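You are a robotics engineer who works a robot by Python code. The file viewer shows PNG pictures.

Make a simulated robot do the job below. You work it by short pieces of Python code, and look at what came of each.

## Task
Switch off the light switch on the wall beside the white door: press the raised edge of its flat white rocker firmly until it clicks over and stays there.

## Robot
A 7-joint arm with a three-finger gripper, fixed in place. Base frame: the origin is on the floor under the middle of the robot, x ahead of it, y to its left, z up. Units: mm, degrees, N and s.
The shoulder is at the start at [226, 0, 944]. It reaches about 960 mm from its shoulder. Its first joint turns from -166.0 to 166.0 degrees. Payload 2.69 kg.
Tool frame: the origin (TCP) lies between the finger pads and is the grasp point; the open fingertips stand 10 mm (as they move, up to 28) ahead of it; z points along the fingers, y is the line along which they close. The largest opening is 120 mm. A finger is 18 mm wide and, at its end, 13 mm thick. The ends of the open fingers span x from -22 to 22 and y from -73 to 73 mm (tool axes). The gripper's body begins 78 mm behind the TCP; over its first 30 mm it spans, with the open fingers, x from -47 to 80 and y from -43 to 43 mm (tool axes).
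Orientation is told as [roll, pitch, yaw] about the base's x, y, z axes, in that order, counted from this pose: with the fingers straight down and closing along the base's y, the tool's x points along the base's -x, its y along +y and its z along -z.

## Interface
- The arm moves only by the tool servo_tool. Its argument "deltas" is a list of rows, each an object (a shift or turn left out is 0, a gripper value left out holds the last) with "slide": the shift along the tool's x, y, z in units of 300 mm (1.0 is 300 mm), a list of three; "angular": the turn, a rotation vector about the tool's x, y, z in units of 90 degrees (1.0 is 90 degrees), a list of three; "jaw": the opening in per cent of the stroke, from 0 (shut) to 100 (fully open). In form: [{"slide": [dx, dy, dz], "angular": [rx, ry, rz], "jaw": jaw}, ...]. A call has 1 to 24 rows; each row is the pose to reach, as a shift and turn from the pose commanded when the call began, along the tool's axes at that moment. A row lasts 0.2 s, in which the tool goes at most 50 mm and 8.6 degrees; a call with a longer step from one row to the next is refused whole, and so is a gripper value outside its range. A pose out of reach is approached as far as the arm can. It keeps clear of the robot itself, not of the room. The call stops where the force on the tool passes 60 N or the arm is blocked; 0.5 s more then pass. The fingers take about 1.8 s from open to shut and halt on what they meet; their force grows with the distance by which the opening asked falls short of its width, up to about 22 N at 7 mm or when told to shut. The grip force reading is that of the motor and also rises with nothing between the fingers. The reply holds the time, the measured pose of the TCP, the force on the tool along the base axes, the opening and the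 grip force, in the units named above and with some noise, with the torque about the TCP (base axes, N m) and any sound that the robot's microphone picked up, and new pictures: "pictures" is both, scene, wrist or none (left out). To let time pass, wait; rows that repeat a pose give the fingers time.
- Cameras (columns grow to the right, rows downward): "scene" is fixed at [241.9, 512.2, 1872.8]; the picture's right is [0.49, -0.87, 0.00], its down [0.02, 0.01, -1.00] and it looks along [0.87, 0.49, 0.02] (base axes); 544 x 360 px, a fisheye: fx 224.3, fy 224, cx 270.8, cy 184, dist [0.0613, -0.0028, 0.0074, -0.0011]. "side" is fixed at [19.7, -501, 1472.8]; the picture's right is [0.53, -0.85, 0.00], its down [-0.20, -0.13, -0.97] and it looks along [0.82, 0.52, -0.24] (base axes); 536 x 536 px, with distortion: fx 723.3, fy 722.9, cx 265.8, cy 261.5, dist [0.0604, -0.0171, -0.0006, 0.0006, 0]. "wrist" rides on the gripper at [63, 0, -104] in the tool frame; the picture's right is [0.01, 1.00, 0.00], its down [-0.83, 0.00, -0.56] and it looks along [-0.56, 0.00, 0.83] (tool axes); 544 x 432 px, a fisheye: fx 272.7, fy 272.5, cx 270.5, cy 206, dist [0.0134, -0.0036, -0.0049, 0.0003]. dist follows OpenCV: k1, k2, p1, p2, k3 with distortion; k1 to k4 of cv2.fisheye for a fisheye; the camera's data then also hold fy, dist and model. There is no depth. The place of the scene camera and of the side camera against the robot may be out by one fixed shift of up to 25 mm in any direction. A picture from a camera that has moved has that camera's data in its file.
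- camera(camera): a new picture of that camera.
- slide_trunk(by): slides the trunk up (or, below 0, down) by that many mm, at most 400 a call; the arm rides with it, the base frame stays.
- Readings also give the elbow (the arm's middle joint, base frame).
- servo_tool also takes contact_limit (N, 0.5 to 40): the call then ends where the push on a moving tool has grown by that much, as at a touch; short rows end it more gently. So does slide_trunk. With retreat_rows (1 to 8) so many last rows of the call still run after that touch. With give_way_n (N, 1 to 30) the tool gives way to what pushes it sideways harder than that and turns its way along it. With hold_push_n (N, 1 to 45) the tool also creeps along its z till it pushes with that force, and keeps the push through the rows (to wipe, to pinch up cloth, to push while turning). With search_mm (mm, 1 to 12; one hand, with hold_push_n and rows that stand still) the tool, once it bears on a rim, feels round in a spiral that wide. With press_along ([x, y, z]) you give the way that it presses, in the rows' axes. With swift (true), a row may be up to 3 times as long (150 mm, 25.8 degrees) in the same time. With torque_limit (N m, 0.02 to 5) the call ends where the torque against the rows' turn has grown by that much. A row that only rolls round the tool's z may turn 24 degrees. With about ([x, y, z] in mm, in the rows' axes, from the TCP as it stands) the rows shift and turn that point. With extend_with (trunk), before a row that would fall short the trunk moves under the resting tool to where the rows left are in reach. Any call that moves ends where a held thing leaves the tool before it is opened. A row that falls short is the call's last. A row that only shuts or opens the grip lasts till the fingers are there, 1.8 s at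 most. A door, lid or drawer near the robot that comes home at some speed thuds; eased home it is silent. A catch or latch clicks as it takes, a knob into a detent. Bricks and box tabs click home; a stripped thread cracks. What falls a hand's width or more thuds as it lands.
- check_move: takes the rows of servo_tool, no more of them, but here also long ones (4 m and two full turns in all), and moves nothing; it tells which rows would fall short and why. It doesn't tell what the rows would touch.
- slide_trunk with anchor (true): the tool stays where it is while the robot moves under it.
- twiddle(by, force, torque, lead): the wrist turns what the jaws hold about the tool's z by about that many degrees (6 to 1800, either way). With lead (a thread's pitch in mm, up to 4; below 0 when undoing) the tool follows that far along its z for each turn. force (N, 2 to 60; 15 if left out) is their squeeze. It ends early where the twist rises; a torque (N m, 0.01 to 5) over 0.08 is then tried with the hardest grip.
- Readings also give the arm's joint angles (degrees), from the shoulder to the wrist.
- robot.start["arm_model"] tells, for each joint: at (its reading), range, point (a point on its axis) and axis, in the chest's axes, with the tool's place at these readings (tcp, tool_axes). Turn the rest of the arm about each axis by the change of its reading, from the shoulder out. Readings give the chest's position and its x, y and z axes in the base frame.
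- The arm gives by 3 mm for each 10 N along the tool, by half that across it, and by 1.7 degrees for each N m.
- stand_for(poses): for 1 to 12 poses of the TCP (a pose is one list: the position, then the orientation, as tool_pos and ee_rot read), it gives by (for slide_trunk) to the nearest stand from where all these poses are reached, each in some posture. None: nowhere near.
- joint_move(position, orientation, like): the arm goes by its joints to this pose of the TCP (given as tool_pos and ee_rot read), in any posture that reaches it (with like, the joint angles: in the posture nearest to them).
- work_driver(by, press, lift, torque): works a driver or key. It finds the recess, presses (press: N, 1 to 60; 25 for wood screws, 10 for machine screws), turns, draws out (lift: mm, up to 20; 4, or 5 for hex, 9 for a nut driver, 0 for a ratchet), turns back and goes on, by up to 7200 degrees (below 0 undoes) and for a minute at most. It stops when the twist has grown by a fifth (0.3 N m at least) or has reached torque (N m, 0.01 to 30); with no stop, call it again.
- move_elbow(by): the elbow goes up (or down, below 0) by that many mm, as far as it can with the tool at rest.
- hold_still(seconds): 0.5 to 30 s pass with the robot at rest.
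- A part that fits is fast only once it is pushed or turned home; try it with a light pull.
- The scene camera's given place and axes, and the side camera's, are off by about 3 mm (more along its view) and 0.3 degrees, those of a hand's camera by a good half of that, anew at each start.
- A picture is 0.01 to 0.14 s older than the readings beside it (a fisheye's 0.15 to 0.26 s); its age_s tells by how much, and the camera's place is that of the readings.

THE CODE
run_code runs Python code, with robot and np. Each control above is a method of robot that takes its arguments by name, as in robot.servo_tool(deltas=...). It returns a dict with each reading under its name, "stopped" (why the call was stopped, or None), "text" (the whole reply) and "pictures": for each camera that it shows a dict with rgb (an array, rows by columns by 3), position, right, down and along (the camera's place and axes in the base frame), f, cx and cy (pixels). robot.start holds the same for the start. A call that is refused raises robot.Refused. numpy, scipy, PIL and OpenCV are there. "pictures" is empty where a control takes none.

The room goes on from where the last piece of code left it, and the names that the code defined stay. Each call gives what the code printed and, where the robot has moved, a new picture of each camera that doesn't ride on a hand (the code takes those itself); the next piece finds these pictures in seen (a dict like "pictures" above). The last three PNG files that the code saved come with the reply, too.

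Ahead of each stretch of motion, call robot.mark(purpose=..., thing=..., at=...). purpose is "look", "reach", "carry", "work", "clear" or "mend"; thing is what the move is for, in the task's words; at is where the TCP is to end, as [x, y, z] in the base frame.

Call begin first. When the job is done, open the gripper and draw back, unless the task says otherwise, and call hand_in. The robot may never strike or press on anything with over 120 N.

Request:
begin()

```text
The code runs in /workdir/runs/start0.
time: 0.0
tool_pos: [505.1, 66.6, 1102.4]
ee_rot: [0.0, 0.0, -0.1]
ft_force: [-0.1, 0.8, 0.4]
ft_torque: [0.03, 0.02, -0.03]
opening: 120.2
grip_force: 0.0
joint angles: [57.6, 122.7, -44.0, 106.6, -40.4, 115.2, -105.0]
elbow: [401.8, -231.2, 1160.3]
trunk travel left (down, up): [-521.0, 92.0]
chest position: [126.0, 0.3, 944.3]
chest axes: [[1.0, 0.0, 0.0], [0.0, 1.0, 0.0], [0.0, 0.0, 1.0]]
at 0 s; pictures: scene, side
```

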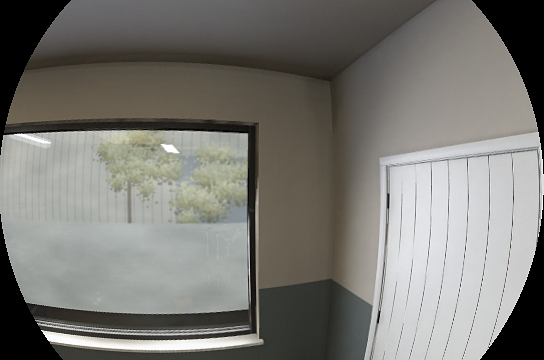

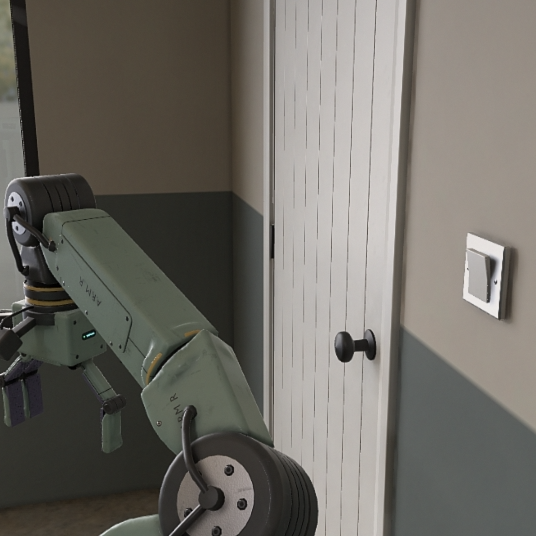

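```python
from PIL import Image
import cv2
print(robot.start.keys())
print(robot.start['arm_model'])
P={}
for c in ['scene','side','wrist']:
    r=robot.camera(camera=c)
    p=r['pictures'][c]; P[c]=p
    print(c,{k:v for k,v in p.items() if k!='rgb'})
Image.fromarray(P['wrist']['rgb']).resize((1088,864),Image.LANCZOS).save('w.png')
Image.fromarray(P['side']['rgb']).crop((440,215,536,335)).resize((768,960),Image.BICUBIC).save('s.png')
Image.fromarray(P['side']['rgb']).resize((1072,1072),Image.BICUBIC).save('s2.png')
```

```text
dict_keys(['stopped', 'text', 'time', 'tool_pos', 'ee_rot', 'ft_force', 'ft_torque', 'opening', 'grip_force', 'joint angles', 'elbow', 'trunk travel left (down, up)', 'chest position', 'chest axes', 'pictures', 'arm_model'])
{'at': [57.56, 122.67, -43.98, 106.6, -40.36, 115.16, -105.0], 'range': [[-164.0, 164.0], [-66.0, 124.0], [-147.0, 147.0], [2.0, 147.0], [-164.0, 164.0], [-115.0, 115.0], [-172.0, 172.0]], 'point': [[100.0, 0.0, 100.0], [100.0, 0.0, 0.0], [148.8, -76.7, 58.3], [275.9, -231.1, 215.7], [321.8, -147.3, 289.2], [378.8, 66.7, 393.5], [379.0, 66.7, 323.5]], 'axis': [[0.0, 0.0, -1.0], [-0.844, -0.5364, 0.0], [0.4515, -0.7104, 0.5398], [-0.8084, -0.0696, 0.5846], [0.233, 0.8741, 0.4262], [-0.9661, 0.2583, -0.0016], [0.0019, 0.0007, -1.0]], 'slides': [False, False, False, False, False, False, False], 'tcp': [379.3, 66.8, 158.1], 'tool_axes': [[-1.0, -0.0005, -0.0019], [-0.0005, 1.0, 0.0007], [0.0019, 0.0007, -1.0]]}
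scene {'position': array([ 241.9,  512.2, 1872.8]), 'right': array([ 0.4859, -0.874 ,  0.    ]), 'down': array([ 0.0193,  0.0107, -0.9998]), 'along': array([0.8738, 0.4857, 0.022 ]), 'f': 224.3, 'cx': 270.8, 'cy': 184.0, 'fy': 224.0, 'dist': array([ 0.0613, -0.0028,  0.0074, -0.0011]), 'model': 'fisheye', 'age_s': 0.243}
side {'position': array([  19.7, -501. , 1472.8]), 'right': array([ 0.5319, -0.8468,  0.    ]), 'down': array([-0.204 , -0.1282, -0.9705]), 'along': array([ 0.8219,  0.5162, -0.2409]), 'f': 723.3, 'cx': 265.8, 'cy': 261.5, 'fy': 722.9, 'dist': array([ 0.0604, -0.0171, -0.0006,  0.0006,  0.    ]), 'model': 'radial', 'age_s': 0.025}
wrist {'position': array([ 442.2,   66.9, 1205. ]), 'right': array([-4.3e-03,  1.0e+00,  4.0e-04]), 'down': array([0.83  , 0.0034, 0.5578]), 'along': array([ 0.5578,  0.0028, -0.83  ]), 'f': 272.7, 'cx': 270.5, 'cy': 206.0, 'fy': 272.5, 'dist': array([ 0.0134, -0.0036, -0.0049,  0.0003]), 'model': 'fisheye', 'age_s': 0.228}
at 0 s; pictures: w.png, s.png, s2.png
```

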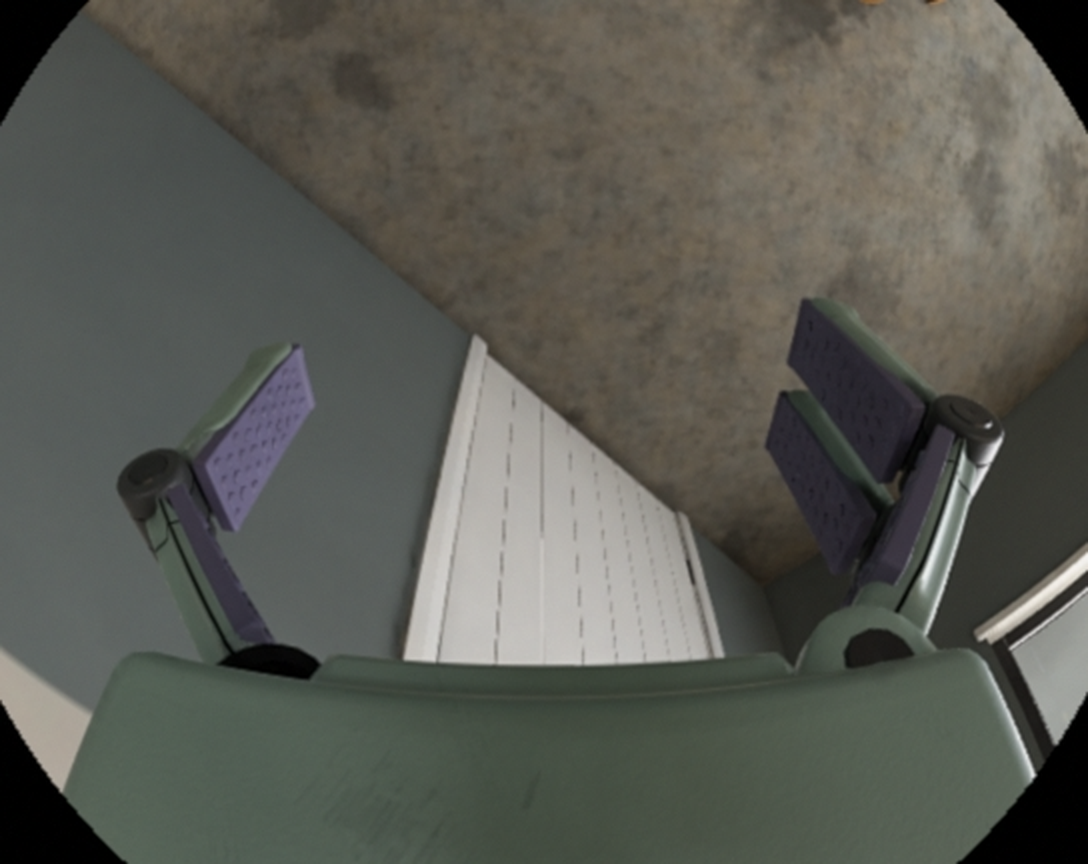

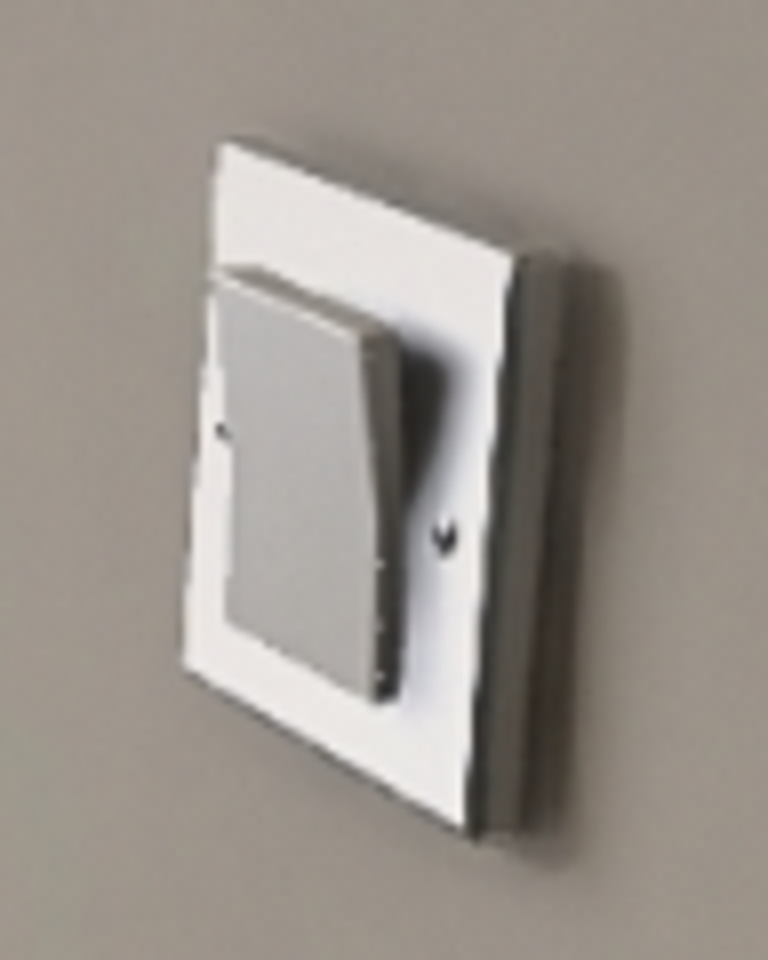

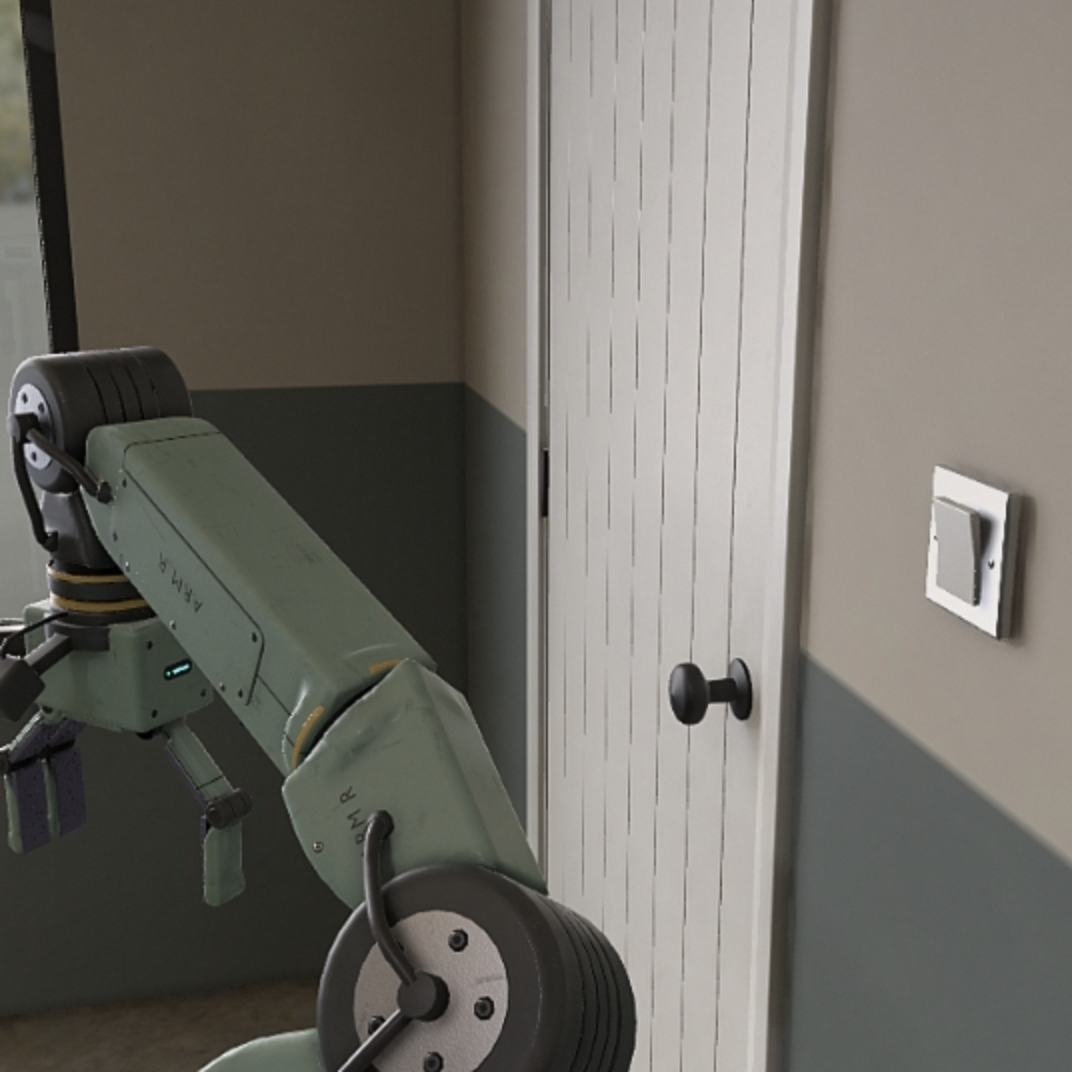

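```python
def ray(p,u,v):
    K=np.array([[p['f'],0,p['cx']],[0,p['fy'],p['cy']],[0,0,1]])
    pt=np.array([[[u,v]]],float)
    if p['model']=='fisheye': x=cv2.fisheye.undistortPoints(pt,K,np.array(p['dist']))[0,0]
    else: x=cv2.undistortPoints(pt,K,np.array(p['dist']))[0,0]
    d=p['right']*x[0]+p['down']*x[1]+p['along']
    return np.array(p['position']),d/np.linalg.norm(d)
def proj(p,X):
    K=np.array([[p['f'],0,p['cx']],[0,p['fy'],p['cy']],[0,0,1]])
    X=np.atleast_2d(X)-p['position']
    c=np.stack([X@p['right'],X@p['down'],X@p['along']],1).reshape(-1,1,3)
    if p['model']=='fisheye': return cv2.fisheye.projectPoints(c,np.zeros(3),np.zeros(3),K,np.array(p['dist']))[0].reshape(-1,2)
    return cv2.projectPoints(c,np.zeros(3),np.zeros(3),K,np.array(p['dist']))[0].reshape(-1,2)
def hit(p,u,v,n,d0):
    o,d=ray(p,u,v); return o+d*(d0-o@n)/(d@n)
Z=np.array([0,0,1.])
F=np.array([hit(P['wrist'],u/2-.25,v/2-.25,Z,0) for u,v in [(90,20),(200,108),(300,192),(400,277),(468,335),(700,535),(765,585)]])
print(F)
print('door',[hit(P['wrist'],u/2-.25,v/2-.25,Z,0) for u,v in [(476,335),(488,345),(680,512),(688,515)]])
print('other wall',[hit(P['wrist'],u/2-.25,v/2-.25,Z,0) for u,v in [(1010,412),(1085,340)]])
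c=F[:,:2].mean(0); t=np.linalg.svd(F[:,:2]-c)[2][0]; t=t*np.sign(t[0]); print(t,np.degrees(np.arctan2(t[1],t[0])))
n=np.array([t[1],-t[0],0]); d0=n[:2]@c; print(n,d0)
# paint line direction from side
a=hit(P['side'],806/2,652/2,Z,1200); b=hit(P['side'],1070/2,866/2,Z,1200); e=hit(P['side'],466/2,383/2,Z,1200); print(a,b,e,np.degrees(np.arctan2(*(a-b)[1::-1])),np.degrees(np.arctan2(*(e-b)[1::-1])))
for nm,(u,v) in dict(tl=(222,143),tr=(513,260),br=(465,828),bl=(184,662),rtl=(216,275),rtr=(360,340),rbr=(372,702),rbl=(226,620)).items():
    print(nm,hit(P['side'],440+u/8-.5,215+v/8-.5,n,d0-10))
```

```text
[[   58.40448399 -1077.42276705     0.        ]
 [  395.56269706  -732.42030594     0.        ]
 [  640.91020905  -488.86054219     0.        ]
 [  866.96728654  -265.38306951     0.        ]
 [ 1023.13264147  -110.64463554     0.        ]
 [ 1738.19971237   597.08808701     0.        ]
 [ 2039.97360224   924.82351168     0.        ]]
door [array([1023.30568415,  -90.80870247,    0.        ]), array([1051.07140295,  -62.36008655,    0.        ]), array([1627.89618408,  508.57566848,    0.        ]), array([1642.34554505,  537.59062878,    0.        ])]
other wall [array([1243.16328911, 1736.01576093,    0.        ]), array([ 927.1482027 , 2040.01328036,    0.        ])]
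[0.70574591 0.70846504] 45.11016337487574
[ 0.70846504 -0.70574591  0.        ] 800.7219384392135
[ 773.50374404 -213.74636871 1200.        ] [ 584.08751624 -399.45463263 1200.        ] [1536.84697464  551.18427162 1200.        ] 44.43367130948732 44.93616745975152
tl [ 863.612463   -253.46615534 1298.3621264 ]
tr [ 807.08013029 -310.21629808 1298.23560293]
br [ 807.42081798 -309.87429778 1217.33967583]
bl [ 864.07555523 -253.0012789  1217.74310173]
rtl [ 862.93366399 -254.14756966 1278.4647284 ]
rtr [ 833.43433023 -283.76055963 1278.31877037]
rbr [ 826.02972914 -291.19368946 1227.64773621]
rbl [ 855.87575578 -261.23267086 1227.7183671 ]
at 0 s; pictures: none, as the robot has not moved
```

```python
from scipy.spatial.transform import Rotation as Ro
R0=np.diag([-1.,1,-1])
def Rof(e): return Ro.from_euler('xyz',e,degrees=True).as_matrix()@R0
def eof(R): return Ro.from_matrix(R@R0.T).as_euler('xyz',degrees=True)
p0=np.array(robot.start['tool_pos']); Rs=Rof(robot.start['ee_rot'])
im=cv2.resize(P['side']['rgb'],None,fx=6,fy=6,interpolation=cv2.INTER_CUBIC)
pts=[p0+Rs@np.array(q) for q in [(9,-60,10),(-9,-60,10),(9,-73,10),(-9,-73,10),(22,60,10),(-22,60,10),(22,73,10),(4,60,10),(-4,60,10),(63,0,-104)]]
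for q in proj(P['side'],np.array(pts)): cv2.circle(im,tuple(int(x) for x in (q+.5)*6),4,(255,0,0),-1)
Image.fromarray(im[1850:2850,0:1000]).save('a.png')
print(proj(P['side'],np.array([[1033,-100,1100.],[1023,-90,1100.],[2050,915,1100]])))
n=np.array([1,-1,0])/2**.5; tl=np.array([1,1,0])/2**.5
Rt=np.stack([-Z,tl,n],1); print(np.linalg.det(Rt),eof(Rt))
def rows_to(p0,R0_,p1,R1,N,jaw=None,ease=True,j0=100):
    rv=Ro.from_matrix(R0_.T@R1).as_rotvec(degrees=True); d=R0_.T@(p1-p0); out=[]
    for i in range(1,N+1):
        s=i/N
        if ease: s=0.5-0.5*np.cos(np.pi*s)
        r={'slide':(d*s/300).tolist(),'angular':(rv*s/90).tolist()}
        if jaw is not None: r['jaw']=float(j0+(jaw-j0)*min(1,i/(0.7*N)))
        out.append(r)
    return out
plate=np.array([835.5,-281.6,1258])
ps=plate-n*130+Z*24
rows=rows_to(p0,Rs,ps,Rt,20,jaw=0)
print(ps); print(robot.check_move(deltas=rows)['text'])
r2=rows+rows_to(p0,Rs,plate-n*25+Z*24,Rt,1)
print(robot.check_move(deltas=r2)['text'])
```

```text
[[393.81168331 327.99618273]
 [385.25491263 328.64968238]
 [231.16052079 193.52189739]]
solution.py:74: UserWarning: Gimbal lock detected. Setting third angle to zero since it is not possible to uniquely determine all angles.
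0.9999999999999999 [-45. -90.   0.]
[ 743.57611845 -189.67611845 1282.        ]
would fall short: row 3, 4, 5, 6, 7, 8, 9, 10, 11, 12, 13, 14, 15, 16, 17, 18, 19, 20 (row 3: joint 2, 6 at its end (1 is at the shoulder); short by 7.0 mm and 2.0 degrees; another posture of the arm reaches the last pose; with extend_with the robot looks for a place from which the rows are in reach)
would fall short: row 3, 4, 5, 6, 7, 8, 9, 10, 11, 12, 13, 14, 15, 16, 17, 18, 19, 20, 21 (row 3: joint 2, 6 at its end (1 is at the shoulder); short by 7.0 mm and 2.0 degrees; another posture of the arm reaches the last pose; with extend_with the robot looks for a place from which the rows are in reach)
at 0 s; pictures: scene, side, a.png
```

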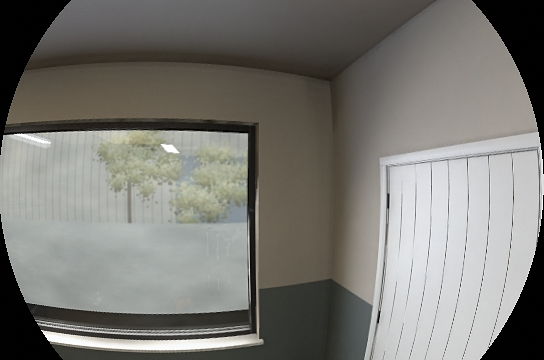

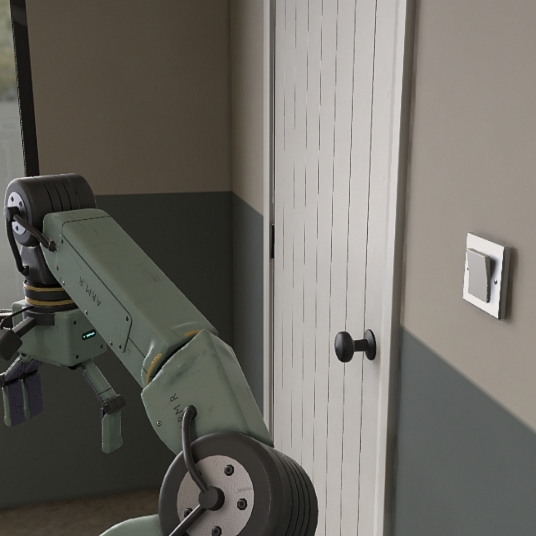

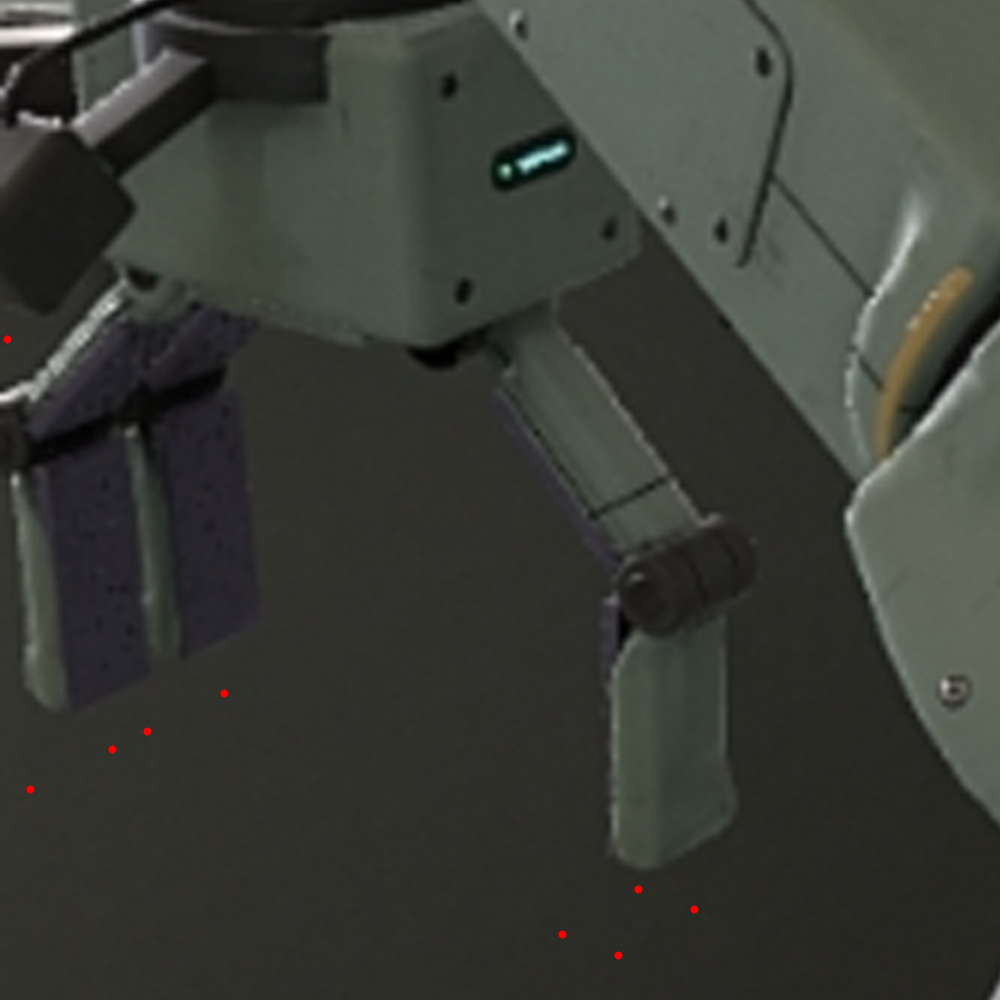

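```python
from scipy.optimize import least_squares
obs=np.array([(70,708),(262,615),(610,852),(660,870),(737,825)])/6-.5
X=np.array([p0+Rs@np.array(q) for q in [(22,60,10),(-22,60,10),(9,-60,10),(9,-73,10),(-9,-73,10)]])
def f(s):
    p=dict(P['side']); p['position']=p['position']+s
    return np.r_[(proj(p,X)-obs).ravel(),(proj(p,np.array([[1033,-100,1100.]]))[0,0]-401)/3,s/12]
sh=least_squares(f,np.zeros(3)).x; print(sh,f(sh).round(1))
S=dict(P['side']); S['position']=S['position']+sh
C=np.array([hit(S,440+u/8-.5,215+v/8-.5,n,790) for u,v in [(222,143),(513,260),(465,828),(184,662)]]); print(C); plate=C.mean(0); print(plate)
M=robot.start['arm_model']; q0=np.array(M['at']); lim=np.array(M['range']); chest=np.array(robot.start['chest position'])
def fk(q,ch=None):
    ch=chest if ch is None else ch
    R=np.eye(3); t=np.zeros(3); pts=[]
    for i in range(7):
        a=np.array(M['axis'][i]); a=a/np.linalg.norm(a); p=np.array(M['point'][i])
        pts.append(R@p+t+ch)
        Ri=cv2.Rodrigues(a*np.radians(q[i]-q0[i]))[0]
        t=t+R@(p-Ri@p); R=R@Ri
    return R@np.array(M['tcp'])+t+ch, R@np.array(M['tool_axes']).T, np.array(pts)
def ik(p,R,qs,qref,w=0.02,m=6,ch=None):
    def f(q):
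        a,b,_=fk(q,ch); return np.r_[a-p,5*Ro.from_matrix(b@R.T).as_rotvec(degrees=True),w*(q-qref)]
    r=least_squares(f,np.clip(qs,lim[:,0]+m+.1,lim[:,1]-m-.1),bounds=(lim[:,0]+m,lim[:,1]-m),max_nfev=80)
    return r.x,np.linalg.norm(r.fun[:6])
rng=np.random.default_rng(0)
np.set_printoptions(suppress=True,precision=1,linewidth=160)
ps=plate-n*130+Z*24
for roll in [0,90,-90,180]:
    R=Rt@Ro.from_euler('z',roll,degrees=True).as_matrix(); sols=[]
    for k in range(14):
        q,e=ik(ps,R,q0 if k==0 else rng.uniform(lim[:,0],lim[:,1]),q0)
        if e<1 and not any(np.abs(q-s).max()<8 for s in sols): sols.append(q)
    sols.sort(key=lambda q:np.linalg.norm(q-q0))
    print('roll',roll)
    for q in sols[:3]: print(q,round(np.linalg.norm(q-q0)),fk(q)[2][3])
```

```text
[ -57.1685277   -21.04232908 -331.69575616] [ -1.9  10.1  -1.   23.7  -0.1 -10.    1.2 -12.4   1.1  -5.9   1.3  -4.8
  -1.8 -27.6]
[[ 857.77712557 -259.45158871  956.0557288 ]
 [ 797.50111687 -319.72759741  955.98911715]
 [ 797.86423371 -319.36448057  870.20321755]
 [ 858.27106643 -258.95764785  870.53203089]]
[ 827.85338564 -289.37532863  913.1950236 ]
roll 0
[  61.9   43.   -65.2  134.2  149.1   93.1 -135.8] 212 [ 374.8 -210.8  691. ]
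[-61.9  84.1  88.8 134.2  -6.2 -27.5 -79.2] 237 [425.7 299.7 908.1]
[ 15.6  22.1 -11.3 134.2 -41.6 -74.3  19. ] 255 [389.1 -38.1 623.7]
roll 90
[ 46.4  29.6 -45.6 134.2 142.6  84.  -59.2] 215 [ 381.5 -126.4  643.2]
[ 22.   22.7 -18.3 134.2 138.9  76.  -69.1] 218 [387.7 -53.1 625.1]
[-61.1 101.8  96.4 134.2  19.3 -29.6 -26.5] 256 [ 427.3  292.6 1014.3]
roll -90
[ 28.3  23.7 -25.2 134.2 -40.4 -77.7 -67. ] 225 [386.3 -68.9 627.5]
[ 63.6  45.5 -67.5 134.2 -29.5 -94.5 -43.4] 235 [ 373.7 -223.8  701.8]
[ -57.9  118.   104.5  134.2 -145.3   37.3  -53.2] 236 [ 425.8  255.1 1105.6]
roll 180
[  44.1   28.4  -43.   134.2  -37.9  -83.  -150.4] 226 [ 382.1 -117.7  640. ]
[ 33.5  24.9 -31.  134.2 140.2  79.3  24.9] 249 [385.1 -83.3 630.4]
[-13.2  22.9  20.1 134.2 136.6  66.9  10.4] 258 [394.9  27.7 625.6]
at 0 s; pictures: none, as the robot has not moved
```

```python
obs[:,1]+=1850/6
sh=least_squares(f,np.zeros(3)).x; print(sh,f(sh).round(1))
S=dict(P['side']); S['position']=S['position']+sh
C=np.array([hit(S,440+u/8-.5,215+v/8-.5,n,790) for u,v in [(222,143),(513,260),(465,828),(184,662)]]); print(C); plate=C.mean(0); print(plate)
ps=plate-n*130+Z*24
for roll in [0,90,-90,180]:
    R=Rt@Ro.from_euler('z',roll,degrees=True).as_matrix(); sols=[]
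    for k in range(14):
        q,e=ik(ps,R,q0 if k==0 else rng.uniform(lim[:,0],lim[:,1]),q0)
        if e<1 and not any(np.abs(q-s).max()<8 for s in sols): sols.append(q)
    sols.sort(key=lambda q:np.linalg.norm(q-q0))
    print('roll',roll)
    for q in sols[:3]: print(q,round(np.linalg.norm(q-q0)),fk(q)[2][3])
```

```text
[ -4.8   6.5 -15.5] [-0.1  0.2  0.1  0.3 -0.6 -0.4  0.5 -0.   0.1  0.  -0.6 -0.4  0.5 -1.3]
[[ 875.  -242.2 1279.5]
 [ 817.1 -300.2 1279.5]
 [ 817.4 -299.8 1197.1]
 [ 875.5 -241.8 1197.4]]
[ 846.2 -271.  1238.4]
roll 0
[  67.   118.   -57.5  107.7 -144.8   99.8 -108.3] 107 [ 374.  -272.6 1130.1]
[-62.1 116.9  56.9 107.7 -87.9 -24.2 -37.2] 225 [ 398.2  262.7 1124.1]
[-29.9  86.   29.5 107.6 -64.5 -67.1 -22.9] 234 [547.8 165.4 949.9]
roll 90
[  67.   118.   -57.5  107.7 -144.8   99.8  -18.3] 138 [ 373.9 -272.6 1130.1]
[ -5.5  77.9   7.  107.6 131.4  88.4 -98.7] 197 [584.1  30.6 903.2]
[-62.9 117.9  57.5 107.7 -88.7 -23.   52.7] 267 [ 393.6  262.1 1129.4]
roll -90
[ -59.4  113.3   54.9  107.7  -85.3  -28.6 -126.6] 216 [ 414.8  263.6 1105.2]
[ -46.3   98.4   44.1  107.7  -75.1  -47.8 -121.3] 217 [ 487.3  238.2 1021.7]
[ -17.2   80.5   17.9  107.7  -56.5  -79.1 -105.9] 222 [573.6  96.8 917.7]
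roll 180
[  58.1  106.6  -50.6  107.7 -158.   106.5   59. ] 203 [ 427.9 -272.9 1068.6]
[-19.4  81.2  19.9 107.6 122.2  77.2 -17.1] 217 [570.4 108.7 922. ]
[  67.1  118.   -57.5  107.7   35.2  -99.7 -108.3] 228 [ 373.8 -272.7 1130.1]
at 0 s; pictures: none, as the robot has not moved
```

```python
ps=plate-n*110+Z*25
q1,e=ik(ps,Rt,np.array([67,118,-57.5,107.7,-144.8,99.8,-108.3]),q0); print(q1,e)
def mkrows(poses,pa,Ra,jaws=None):
    out=[]
    for i,(p,R) in enumerate(poses):
        r={'slide':(Ra.T@(p-pa)/300).tolist(),'angular':(Ro.from_matrix(Ra.T@R).as_rotvec(degrees=True)/90).tolist()}
        if jaws is not None: r['jaw']=float(jaws[i])
        out.append(r)
    return out
N=18; poses=[]
v=np.minimum(1,np.minimum(np.arange(1,N+1),np.arange(N,0,-1))/4); ss=np.cumsum(v)/v.sum()
prev=(p0,Rs)
for s in ss:
    q=q0+(q1-q0)*s; q[5]-=6*np.sin(np.pi*s)
    a,b,pts=fk(q); b=Ro.from_matrix(b).as_matrix(); poses.append((a,b))
    print(a,'wall',round(800-a@n),'elbow wall',round(800-pts[3]@n),'step',round(np.linalg.norm(a-prev[0]),1),round(np.degrees(Ro.from_matrix(prev[1].T@b).magnitude()),1)); prev=(a,b)
poses[-1]=(ps,Rt)
jaws=np.clip(100-100*np.arange(1,N+1)/13,0,100)
rows=mkrows(poses,p0,Rs,jaws)
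print(robot.check_move(deltas=rows+mkrows([(ps+n*40,Rt),(ps+n*85,Rt)],p0,Rs))['text'])
```

```text
[  67.2  118.   -59.   105.1 -145.2   96.6 -108.6] 0.009954136621054953
[ 513.3   66.5 1101.5] wall 484 elbow wall 352 step 8.2 1.8
[ 529.3   64.7 1100. ] wall 471 elbow wall 352 step 16.2 3.5
[ 553.5   60.6 1099.1] wall 451 elbow wall 351 step 24.5 5.3
[ 585.3   52.5 1100. ] wall 423 elbow wall 350 step 32.9 7.0
[ 616.1   41.3 1103.4] wall 394 elbow wall 349 step 33.0 6.9
[ 645.3   27.3 1109.1] wall 363 elbow wall 348 step 32.9 6.8
[ 672.3   10.7 1117.1] wall 332 elbow wall 348 step 32.7 6.8
[ 696.6   -8.2 1127.2] wall 302 elbow wall 347 step 32.4 6.7
[ 717.9  -29.  1139. ] wall 272 elbow wall 346 step 32.0 6.7
[ 735.8  -51.1 1152.5] wall 244 elbow wall 346 step 31.5 6.7
[ 750.2  -74.2 1167.2] wall 217 elbow wall 345 step 30.9 6.7
[ 761.1  -97.6 1183.2] wall 193 elbow wall 344 step 30.3 6.7
[ 768.4 -120.8 1200. ] wall 171 elbow wall 344 step 29.6 6.8
[ 772.3 -143.4 1217.6] wall 153 elbow wall 343 step 28.8 6.8
[ 772.9 -164.7 1235.7] wall 137 elbow wall 343 step 27.9 6.8
[ 771.5 -179.5 1249.5] wall 128 elbow wall 343 step 20.3 5.1
[ 769.6 -188.8 1258.7] wall 122 elbow wall 343 step 13.2 3.4
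[ 768.4 -193.2 1263.4] wall 120 elbow wall 343 step 6.5 1.7
every row is in reach
at 0 s; pictures: scene, side
```

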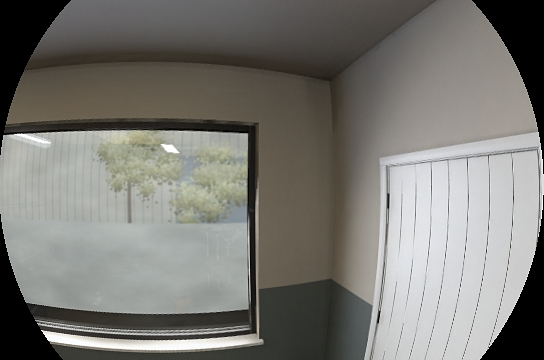

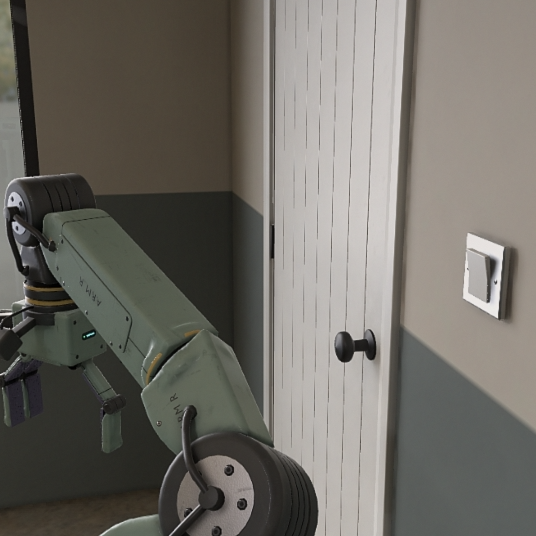

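```python
robot.mark(purpose='reach',thing='raised edge of the light switch rocker',at=ps.tolist())
r=robot.servo_tool(deltas=rows)
print(r['text'])
W1=robot.camera(camera='wrist')['pictures']['wrist']; print({k:v for k,v in W1.items() if k!='rgb'})
Image.fromarray(W1['rgb']).resize((1088,864),Image.LANCZOS).save('w.png')
```

```text
time: 4.1
tool_pos: [769.7, -192.3, 1264.7]
ee_rot: [-161.4, -89.9, 116.5]
ft_force: [0.6, -0.6, -1.0]
ft_torque: [0.0, 0.03, -0.02]
opening: 0.0
grip_force: 17.9
joint angles: [67.5, 118.5, -59.3, 105.0, -144.7, 96.2, -108.2]
elbow: [372.4, -272.0, 1132.9]
joints allow a turn about the tool's z of: [300.0, -10.0]
trunk travel left (down, up): [-521.0, 92.0]
chest position: [125.9, 0.3, 944.3]
chest axes: [[1.0, 0.0, 0.0001], [0.0, 1.0, 0.0], [-0.0001, 0.0, 1.0]]
{'position': array([ 694.7, -119.1, 1201.1]), 'right': array([ 0.7,  0.7, -0. ]), 'down': array([-0.4,  0.4,  0.8]), 'along': array([ 0.6, -0.6,  0.6]), 'f': 272.7, 'cx': 270.5, 'cy': 206.0, 'fy': 272.5, 'dist': array([ 0., -0., -0.,  0.]), 'model': 'fisheye', 'age_s': 0.208}
at 4 s; pictures: scene, side, w.png
```

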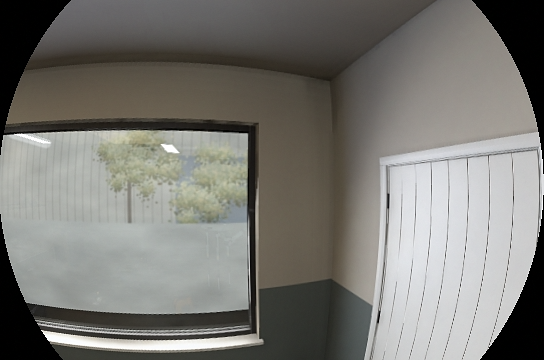

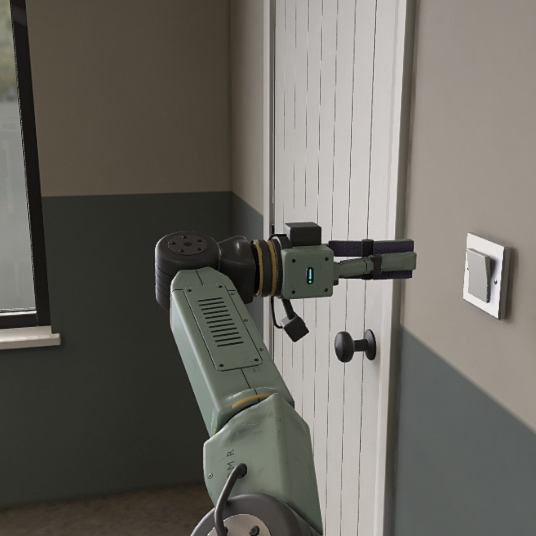

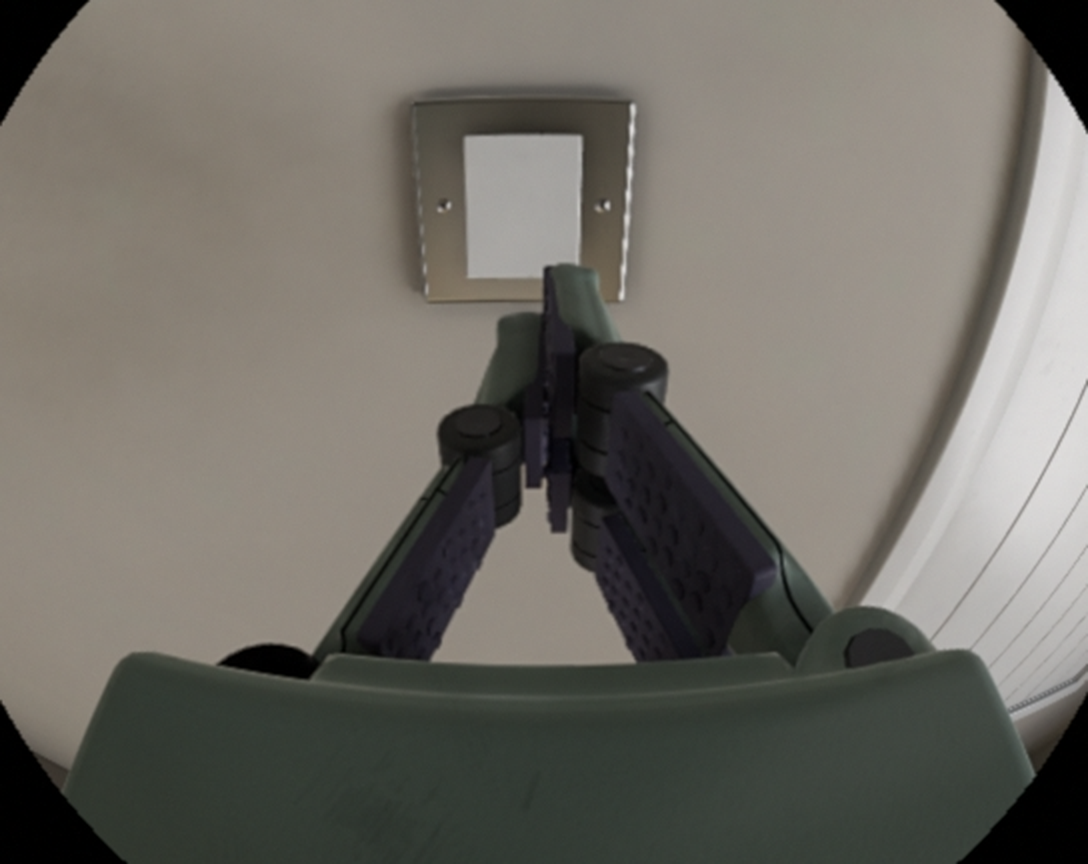

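```python
rr=robot.camera(camera='side'); S1=rr['pictures']['side']
pc=np.array(rr['tool_pos']); Rc=Rof(rr['ee_rot']); print(pc,Rc.round(3).tolist())
def tri(rays):
    A=np.zeros((3,3)); b=np.zeros(3)
    for o,d in rays:
        Q=np.eye(3)-np.outer(d,d); A+=Q; b+=Q@o
    X=np.linalg.solve(A,b); return X,[round(float(np.linalg.norm(np.cross(X-o,d))),1) for o,d in rays]
B=np.stack([n,tl,Z])
pairs=dict(tl=((222,143),(622,300)),tr=((513,260),(427,301)),br=((465,828),(415,103)),bl=((184,662),(632,102)),rtl=((216,275),(579,277)),rtr=((360,340),(468,278)),rbr=((372,702),(464,136)),rbl=((226,620),(583,135)),sr=((444,538),(444,206)),sl=((222,430),(602,205)))
for k,(a,b) in pairs.items():
    X,e=tri([ray(S,440+a[0]/8-.5,215+a[1]/8-.5),ray(W1,b[0]/2-.5,b[1]/2-.5)]); print(k,B@X,e)
print('tcp',B@pc,'cmd',B@ps)
im=cv2.resize(S1['rgb'],None,fx=6,fy=6,interpolation=cv2.INTER_CUBIC)
tips=np.array([pc+Rc@np.array(q) for q in [(9,-13,28),(-9,-13,28),(22,0,28),(-22,0,28),(22,13,28)]])
for q in proj(S,tips): cv2.circle(im,tuple(int(x) for x in (q+.5)*6),3,(255,0,0),-1)
Image.fromarray(im[1300:2000,2100:3150]).save('a.png')
im=cv2.resize(W1['rgb'],None,fx=6,fy=6,interpolation=cv2.INTER_CUBIC)
for q in proj(W1,tips): cv2.circle(im,tuple(int(x) for x in (q+.5)*6),3,(255,0,0),-1)
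Image.fromarray(im[200:1300,1100:2100]).save('b.png')
```

```text
Traceback (most recent call last):
  File "code8", line 3, in <module>
    pc=np.array(rr['tool_pos']); Rc=Rof(rr['ee_rot']); print(pc,Rc.round(3).tolist())
                ~~^^^^^^^^^^^^
KeyError: 'tool_pos'
at 4 s; pictures: none, as the robot has not moved
```

```python
pc=np.array(r['tool_pos']); Rc=Rof(r['ee_rot']); print(pc,Rc.round(3).tolist())
def tri(rays):
    A=np.zeros((3,3)); b=np.zeros(3)
    for o,d in rays:
        Q=np.eye(3)-np.outer(d,d); A+=Q; b+=Q@o
    X=np.linalg.solve(A,b); return X,[round(float(np.linalg.norm(np.cross(X-o,d))),1) for o,d in rays]
B=np.stack([n,tl,Z])
pairs=dict(tl=((222,143),(622,300)),tr=((513,260),(427,301)),br=((465,828),(415,103)),bl=((184,662),(632,102)),rtl=((216,275),(579,277)),rtr=((360,340),(468,278)),rbr=((372,702),(464,136)),rbl=((226,620),(583,135)),sr=((444,538),(444,206)),sl=((222,430),(602,205)))
for k,(a,b) in pairs.items():
    X,e=tri([ray(S,440+a[0]/8-.5,215+a[1]/8-.5),ray(W1,b[0]/2-.5,b[1]/2-.5)]); print(k,B@X,e)
print('tcp',B@pc,'cmd',B@ps)
im=cv2.resize(S1['rgb'],None,fx=6,fy=6,interpolation=cv2.INTER_CUBIC)
tips=np.array([pc+Rc@np.array(q) for q in [(9,-13,28),(-9,-13,28),(22,0,28),(-22,0,28),(22,13,28)]])
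for q in proj(S,tips): cv2.circle(im,tuple(int(x) for x in (q+.5)*6),3,(255,0,0),-1)
Image.fromarray(im[1300:2000,2100:3150]).save('a.png')
im=cv2.resize(W1['rgb'],None,fx=6,fy=6,interpolation=cv2.INTER_CUBIC)
for q in proj(W1,tips): cv2.circle(im,tuple(int(x) for x in (q+.5)*6),3,(255,0,0),-1)
Image.fromarray(im[200:1300,1100:2100]).save('b.png')
```

```text
[ 769.7 -192.3 1264.7] [[0.001, 0.706, 0.708], [-0.002, 0.708, -0.706], [-1.0, -0.001, 0.002]]
tl [ 784.8  440.  1283. ] [2.0, 2.0]
tr [ 785.   359.2 1283.3] [2.3, 2.3]
br [ 785.8  359.7 1202. ] [2.5, 2.5]
bl [ 784.7  439.5 1202.5] [2.2, 2.2]
rtl [ 774.3  420.7 1268.6] [3.0, 3.0]
rtr [ 773.9  378.3 1268.8] [3.0, 3.0]
rbr [ 780.8  378.3 1215.3] [2.6, 2.6]
rbl [ 781.   421.3 1215.2] [2.7, 2.7]
sr [ 783.9  369.  1242.3] [3.1, 3.1]
sl [ 782.2  429.3 1242.2] [2.6, 2.6]
tcp [ 680.2  408.3 1264.7] cmd [ 680.   406.8 1263.4]
at 4 s; pictures: a.png, b.png
```

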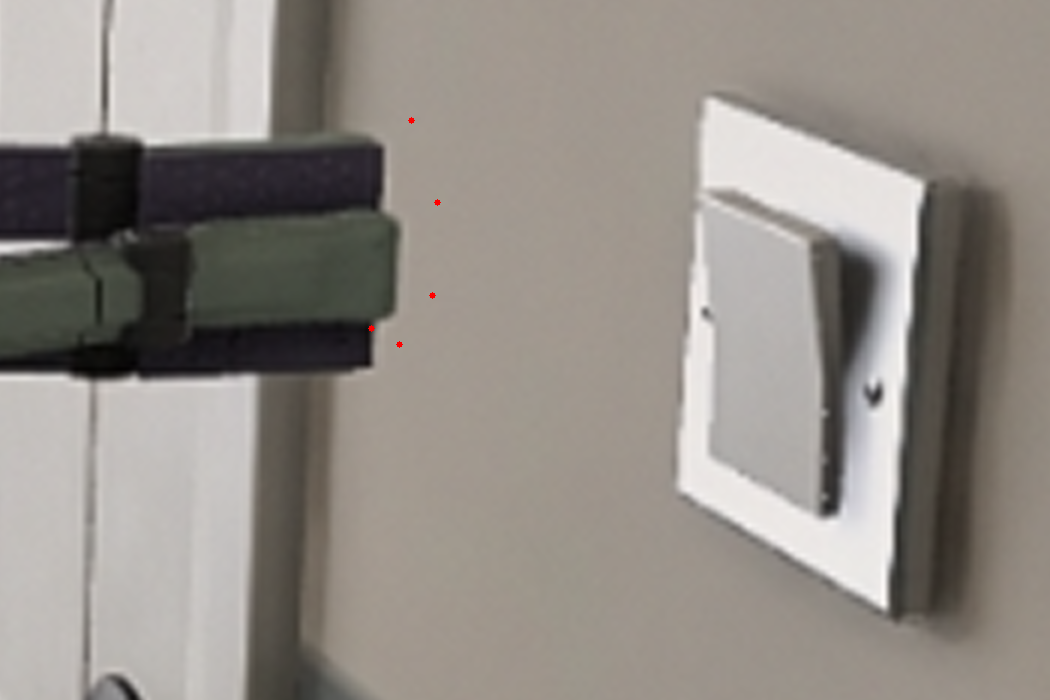

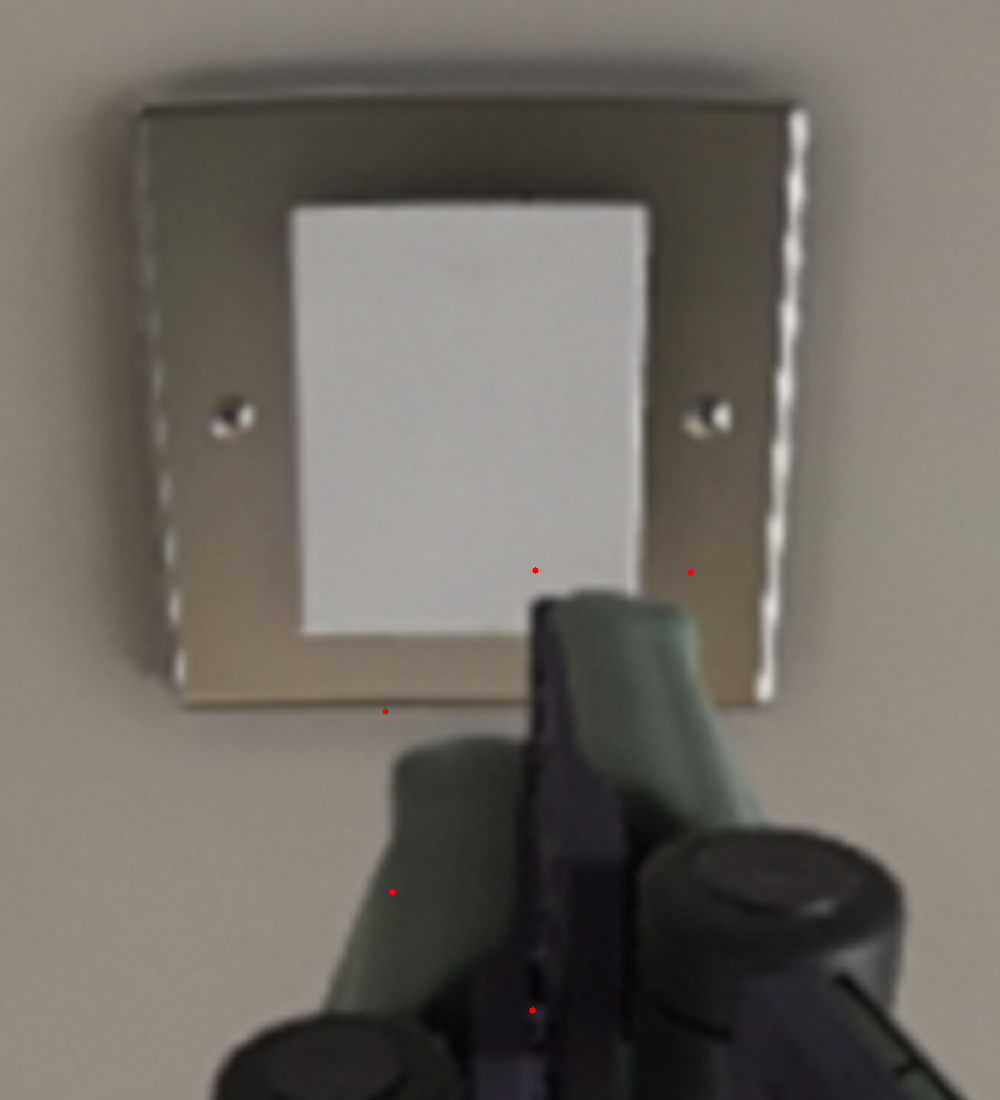

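```python
pa=B.T@np.array([739,398,1274.])
robot.mark(purpose='reach',thing='raised edge of the light switch rocker',at=pa.tolist())
r=robot.servo_tool(deltas=rows_to(ps,Rt,pa,Rt,5)); print(B@np.array(r['tool_pos']),r['ft_force'],r['stopped'])
if r['stopped'] is None and np.linalg.norm(r['ft_force'])<4:
    pb=pa+n*28
    robot.mark(purpose='work',thing='raised edge of the light switch rocker',at=(pa+n*22).tolist())
    r=robot.servo_tool(deltas=rows_to(pa,Rt,pb,Rt,12,ease=False),contact_limit=15,pictures='wrist')
    print(r['text']); print(B@np.array(r['tool_pos']),B@np.array(r['ft_force']))
    Image.fromarray(r['pictures']['wrist']['rgb']).resize((1088,864),Image.LANCZOS).save('w.png')
    s=robot.camera(camera='side')['pictures']['side']
    Image.fromarray(s['rgb']).crop((420,205,536,335)).resize((928,1040),Image.BICUBIC).save('s.png')
```

```text
[ 738.8  399.4 1274.6] [1.1, -0.9, 1.3] None
time: 8.4
tool_pos: [817.7, -253.8, 1274.0]
ee_rot: [-11.1, -89.3, -33.7]
ft_force: [-2.0, 1.6, -0.3]
ft_torque: [0.03, 0.06, 0.04]
opening: 0.0
grip_force: 17.8
joint angles: [66.0, 117.1, -62.7, 93.0, -146.4, 85.4, -112.8]
elbow: [381.1, -272.5, 1121.4]
joints allow a turn about the tool's z of: [300.0, -20.0]
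trunk travel left (down, up): [-521.0, 93.0]
chest position: [125.6, 0.0, 944.5]
chest axes: [[1.0, 0.0, 0.0002], [0.0, 1.0, -0.0002], [-0.0002, 0.0002, 1.0]]
heard: click
stopped in row 12: the force on the tool changed by as much as was asked; the commanded pose now lies on the row's line, as far along as the tool got
[ 757.7  398.7 1274. ] [-2.5 -0.3 -0.3]
at 8 s; pictures: scene, side, w.png, s.png
```

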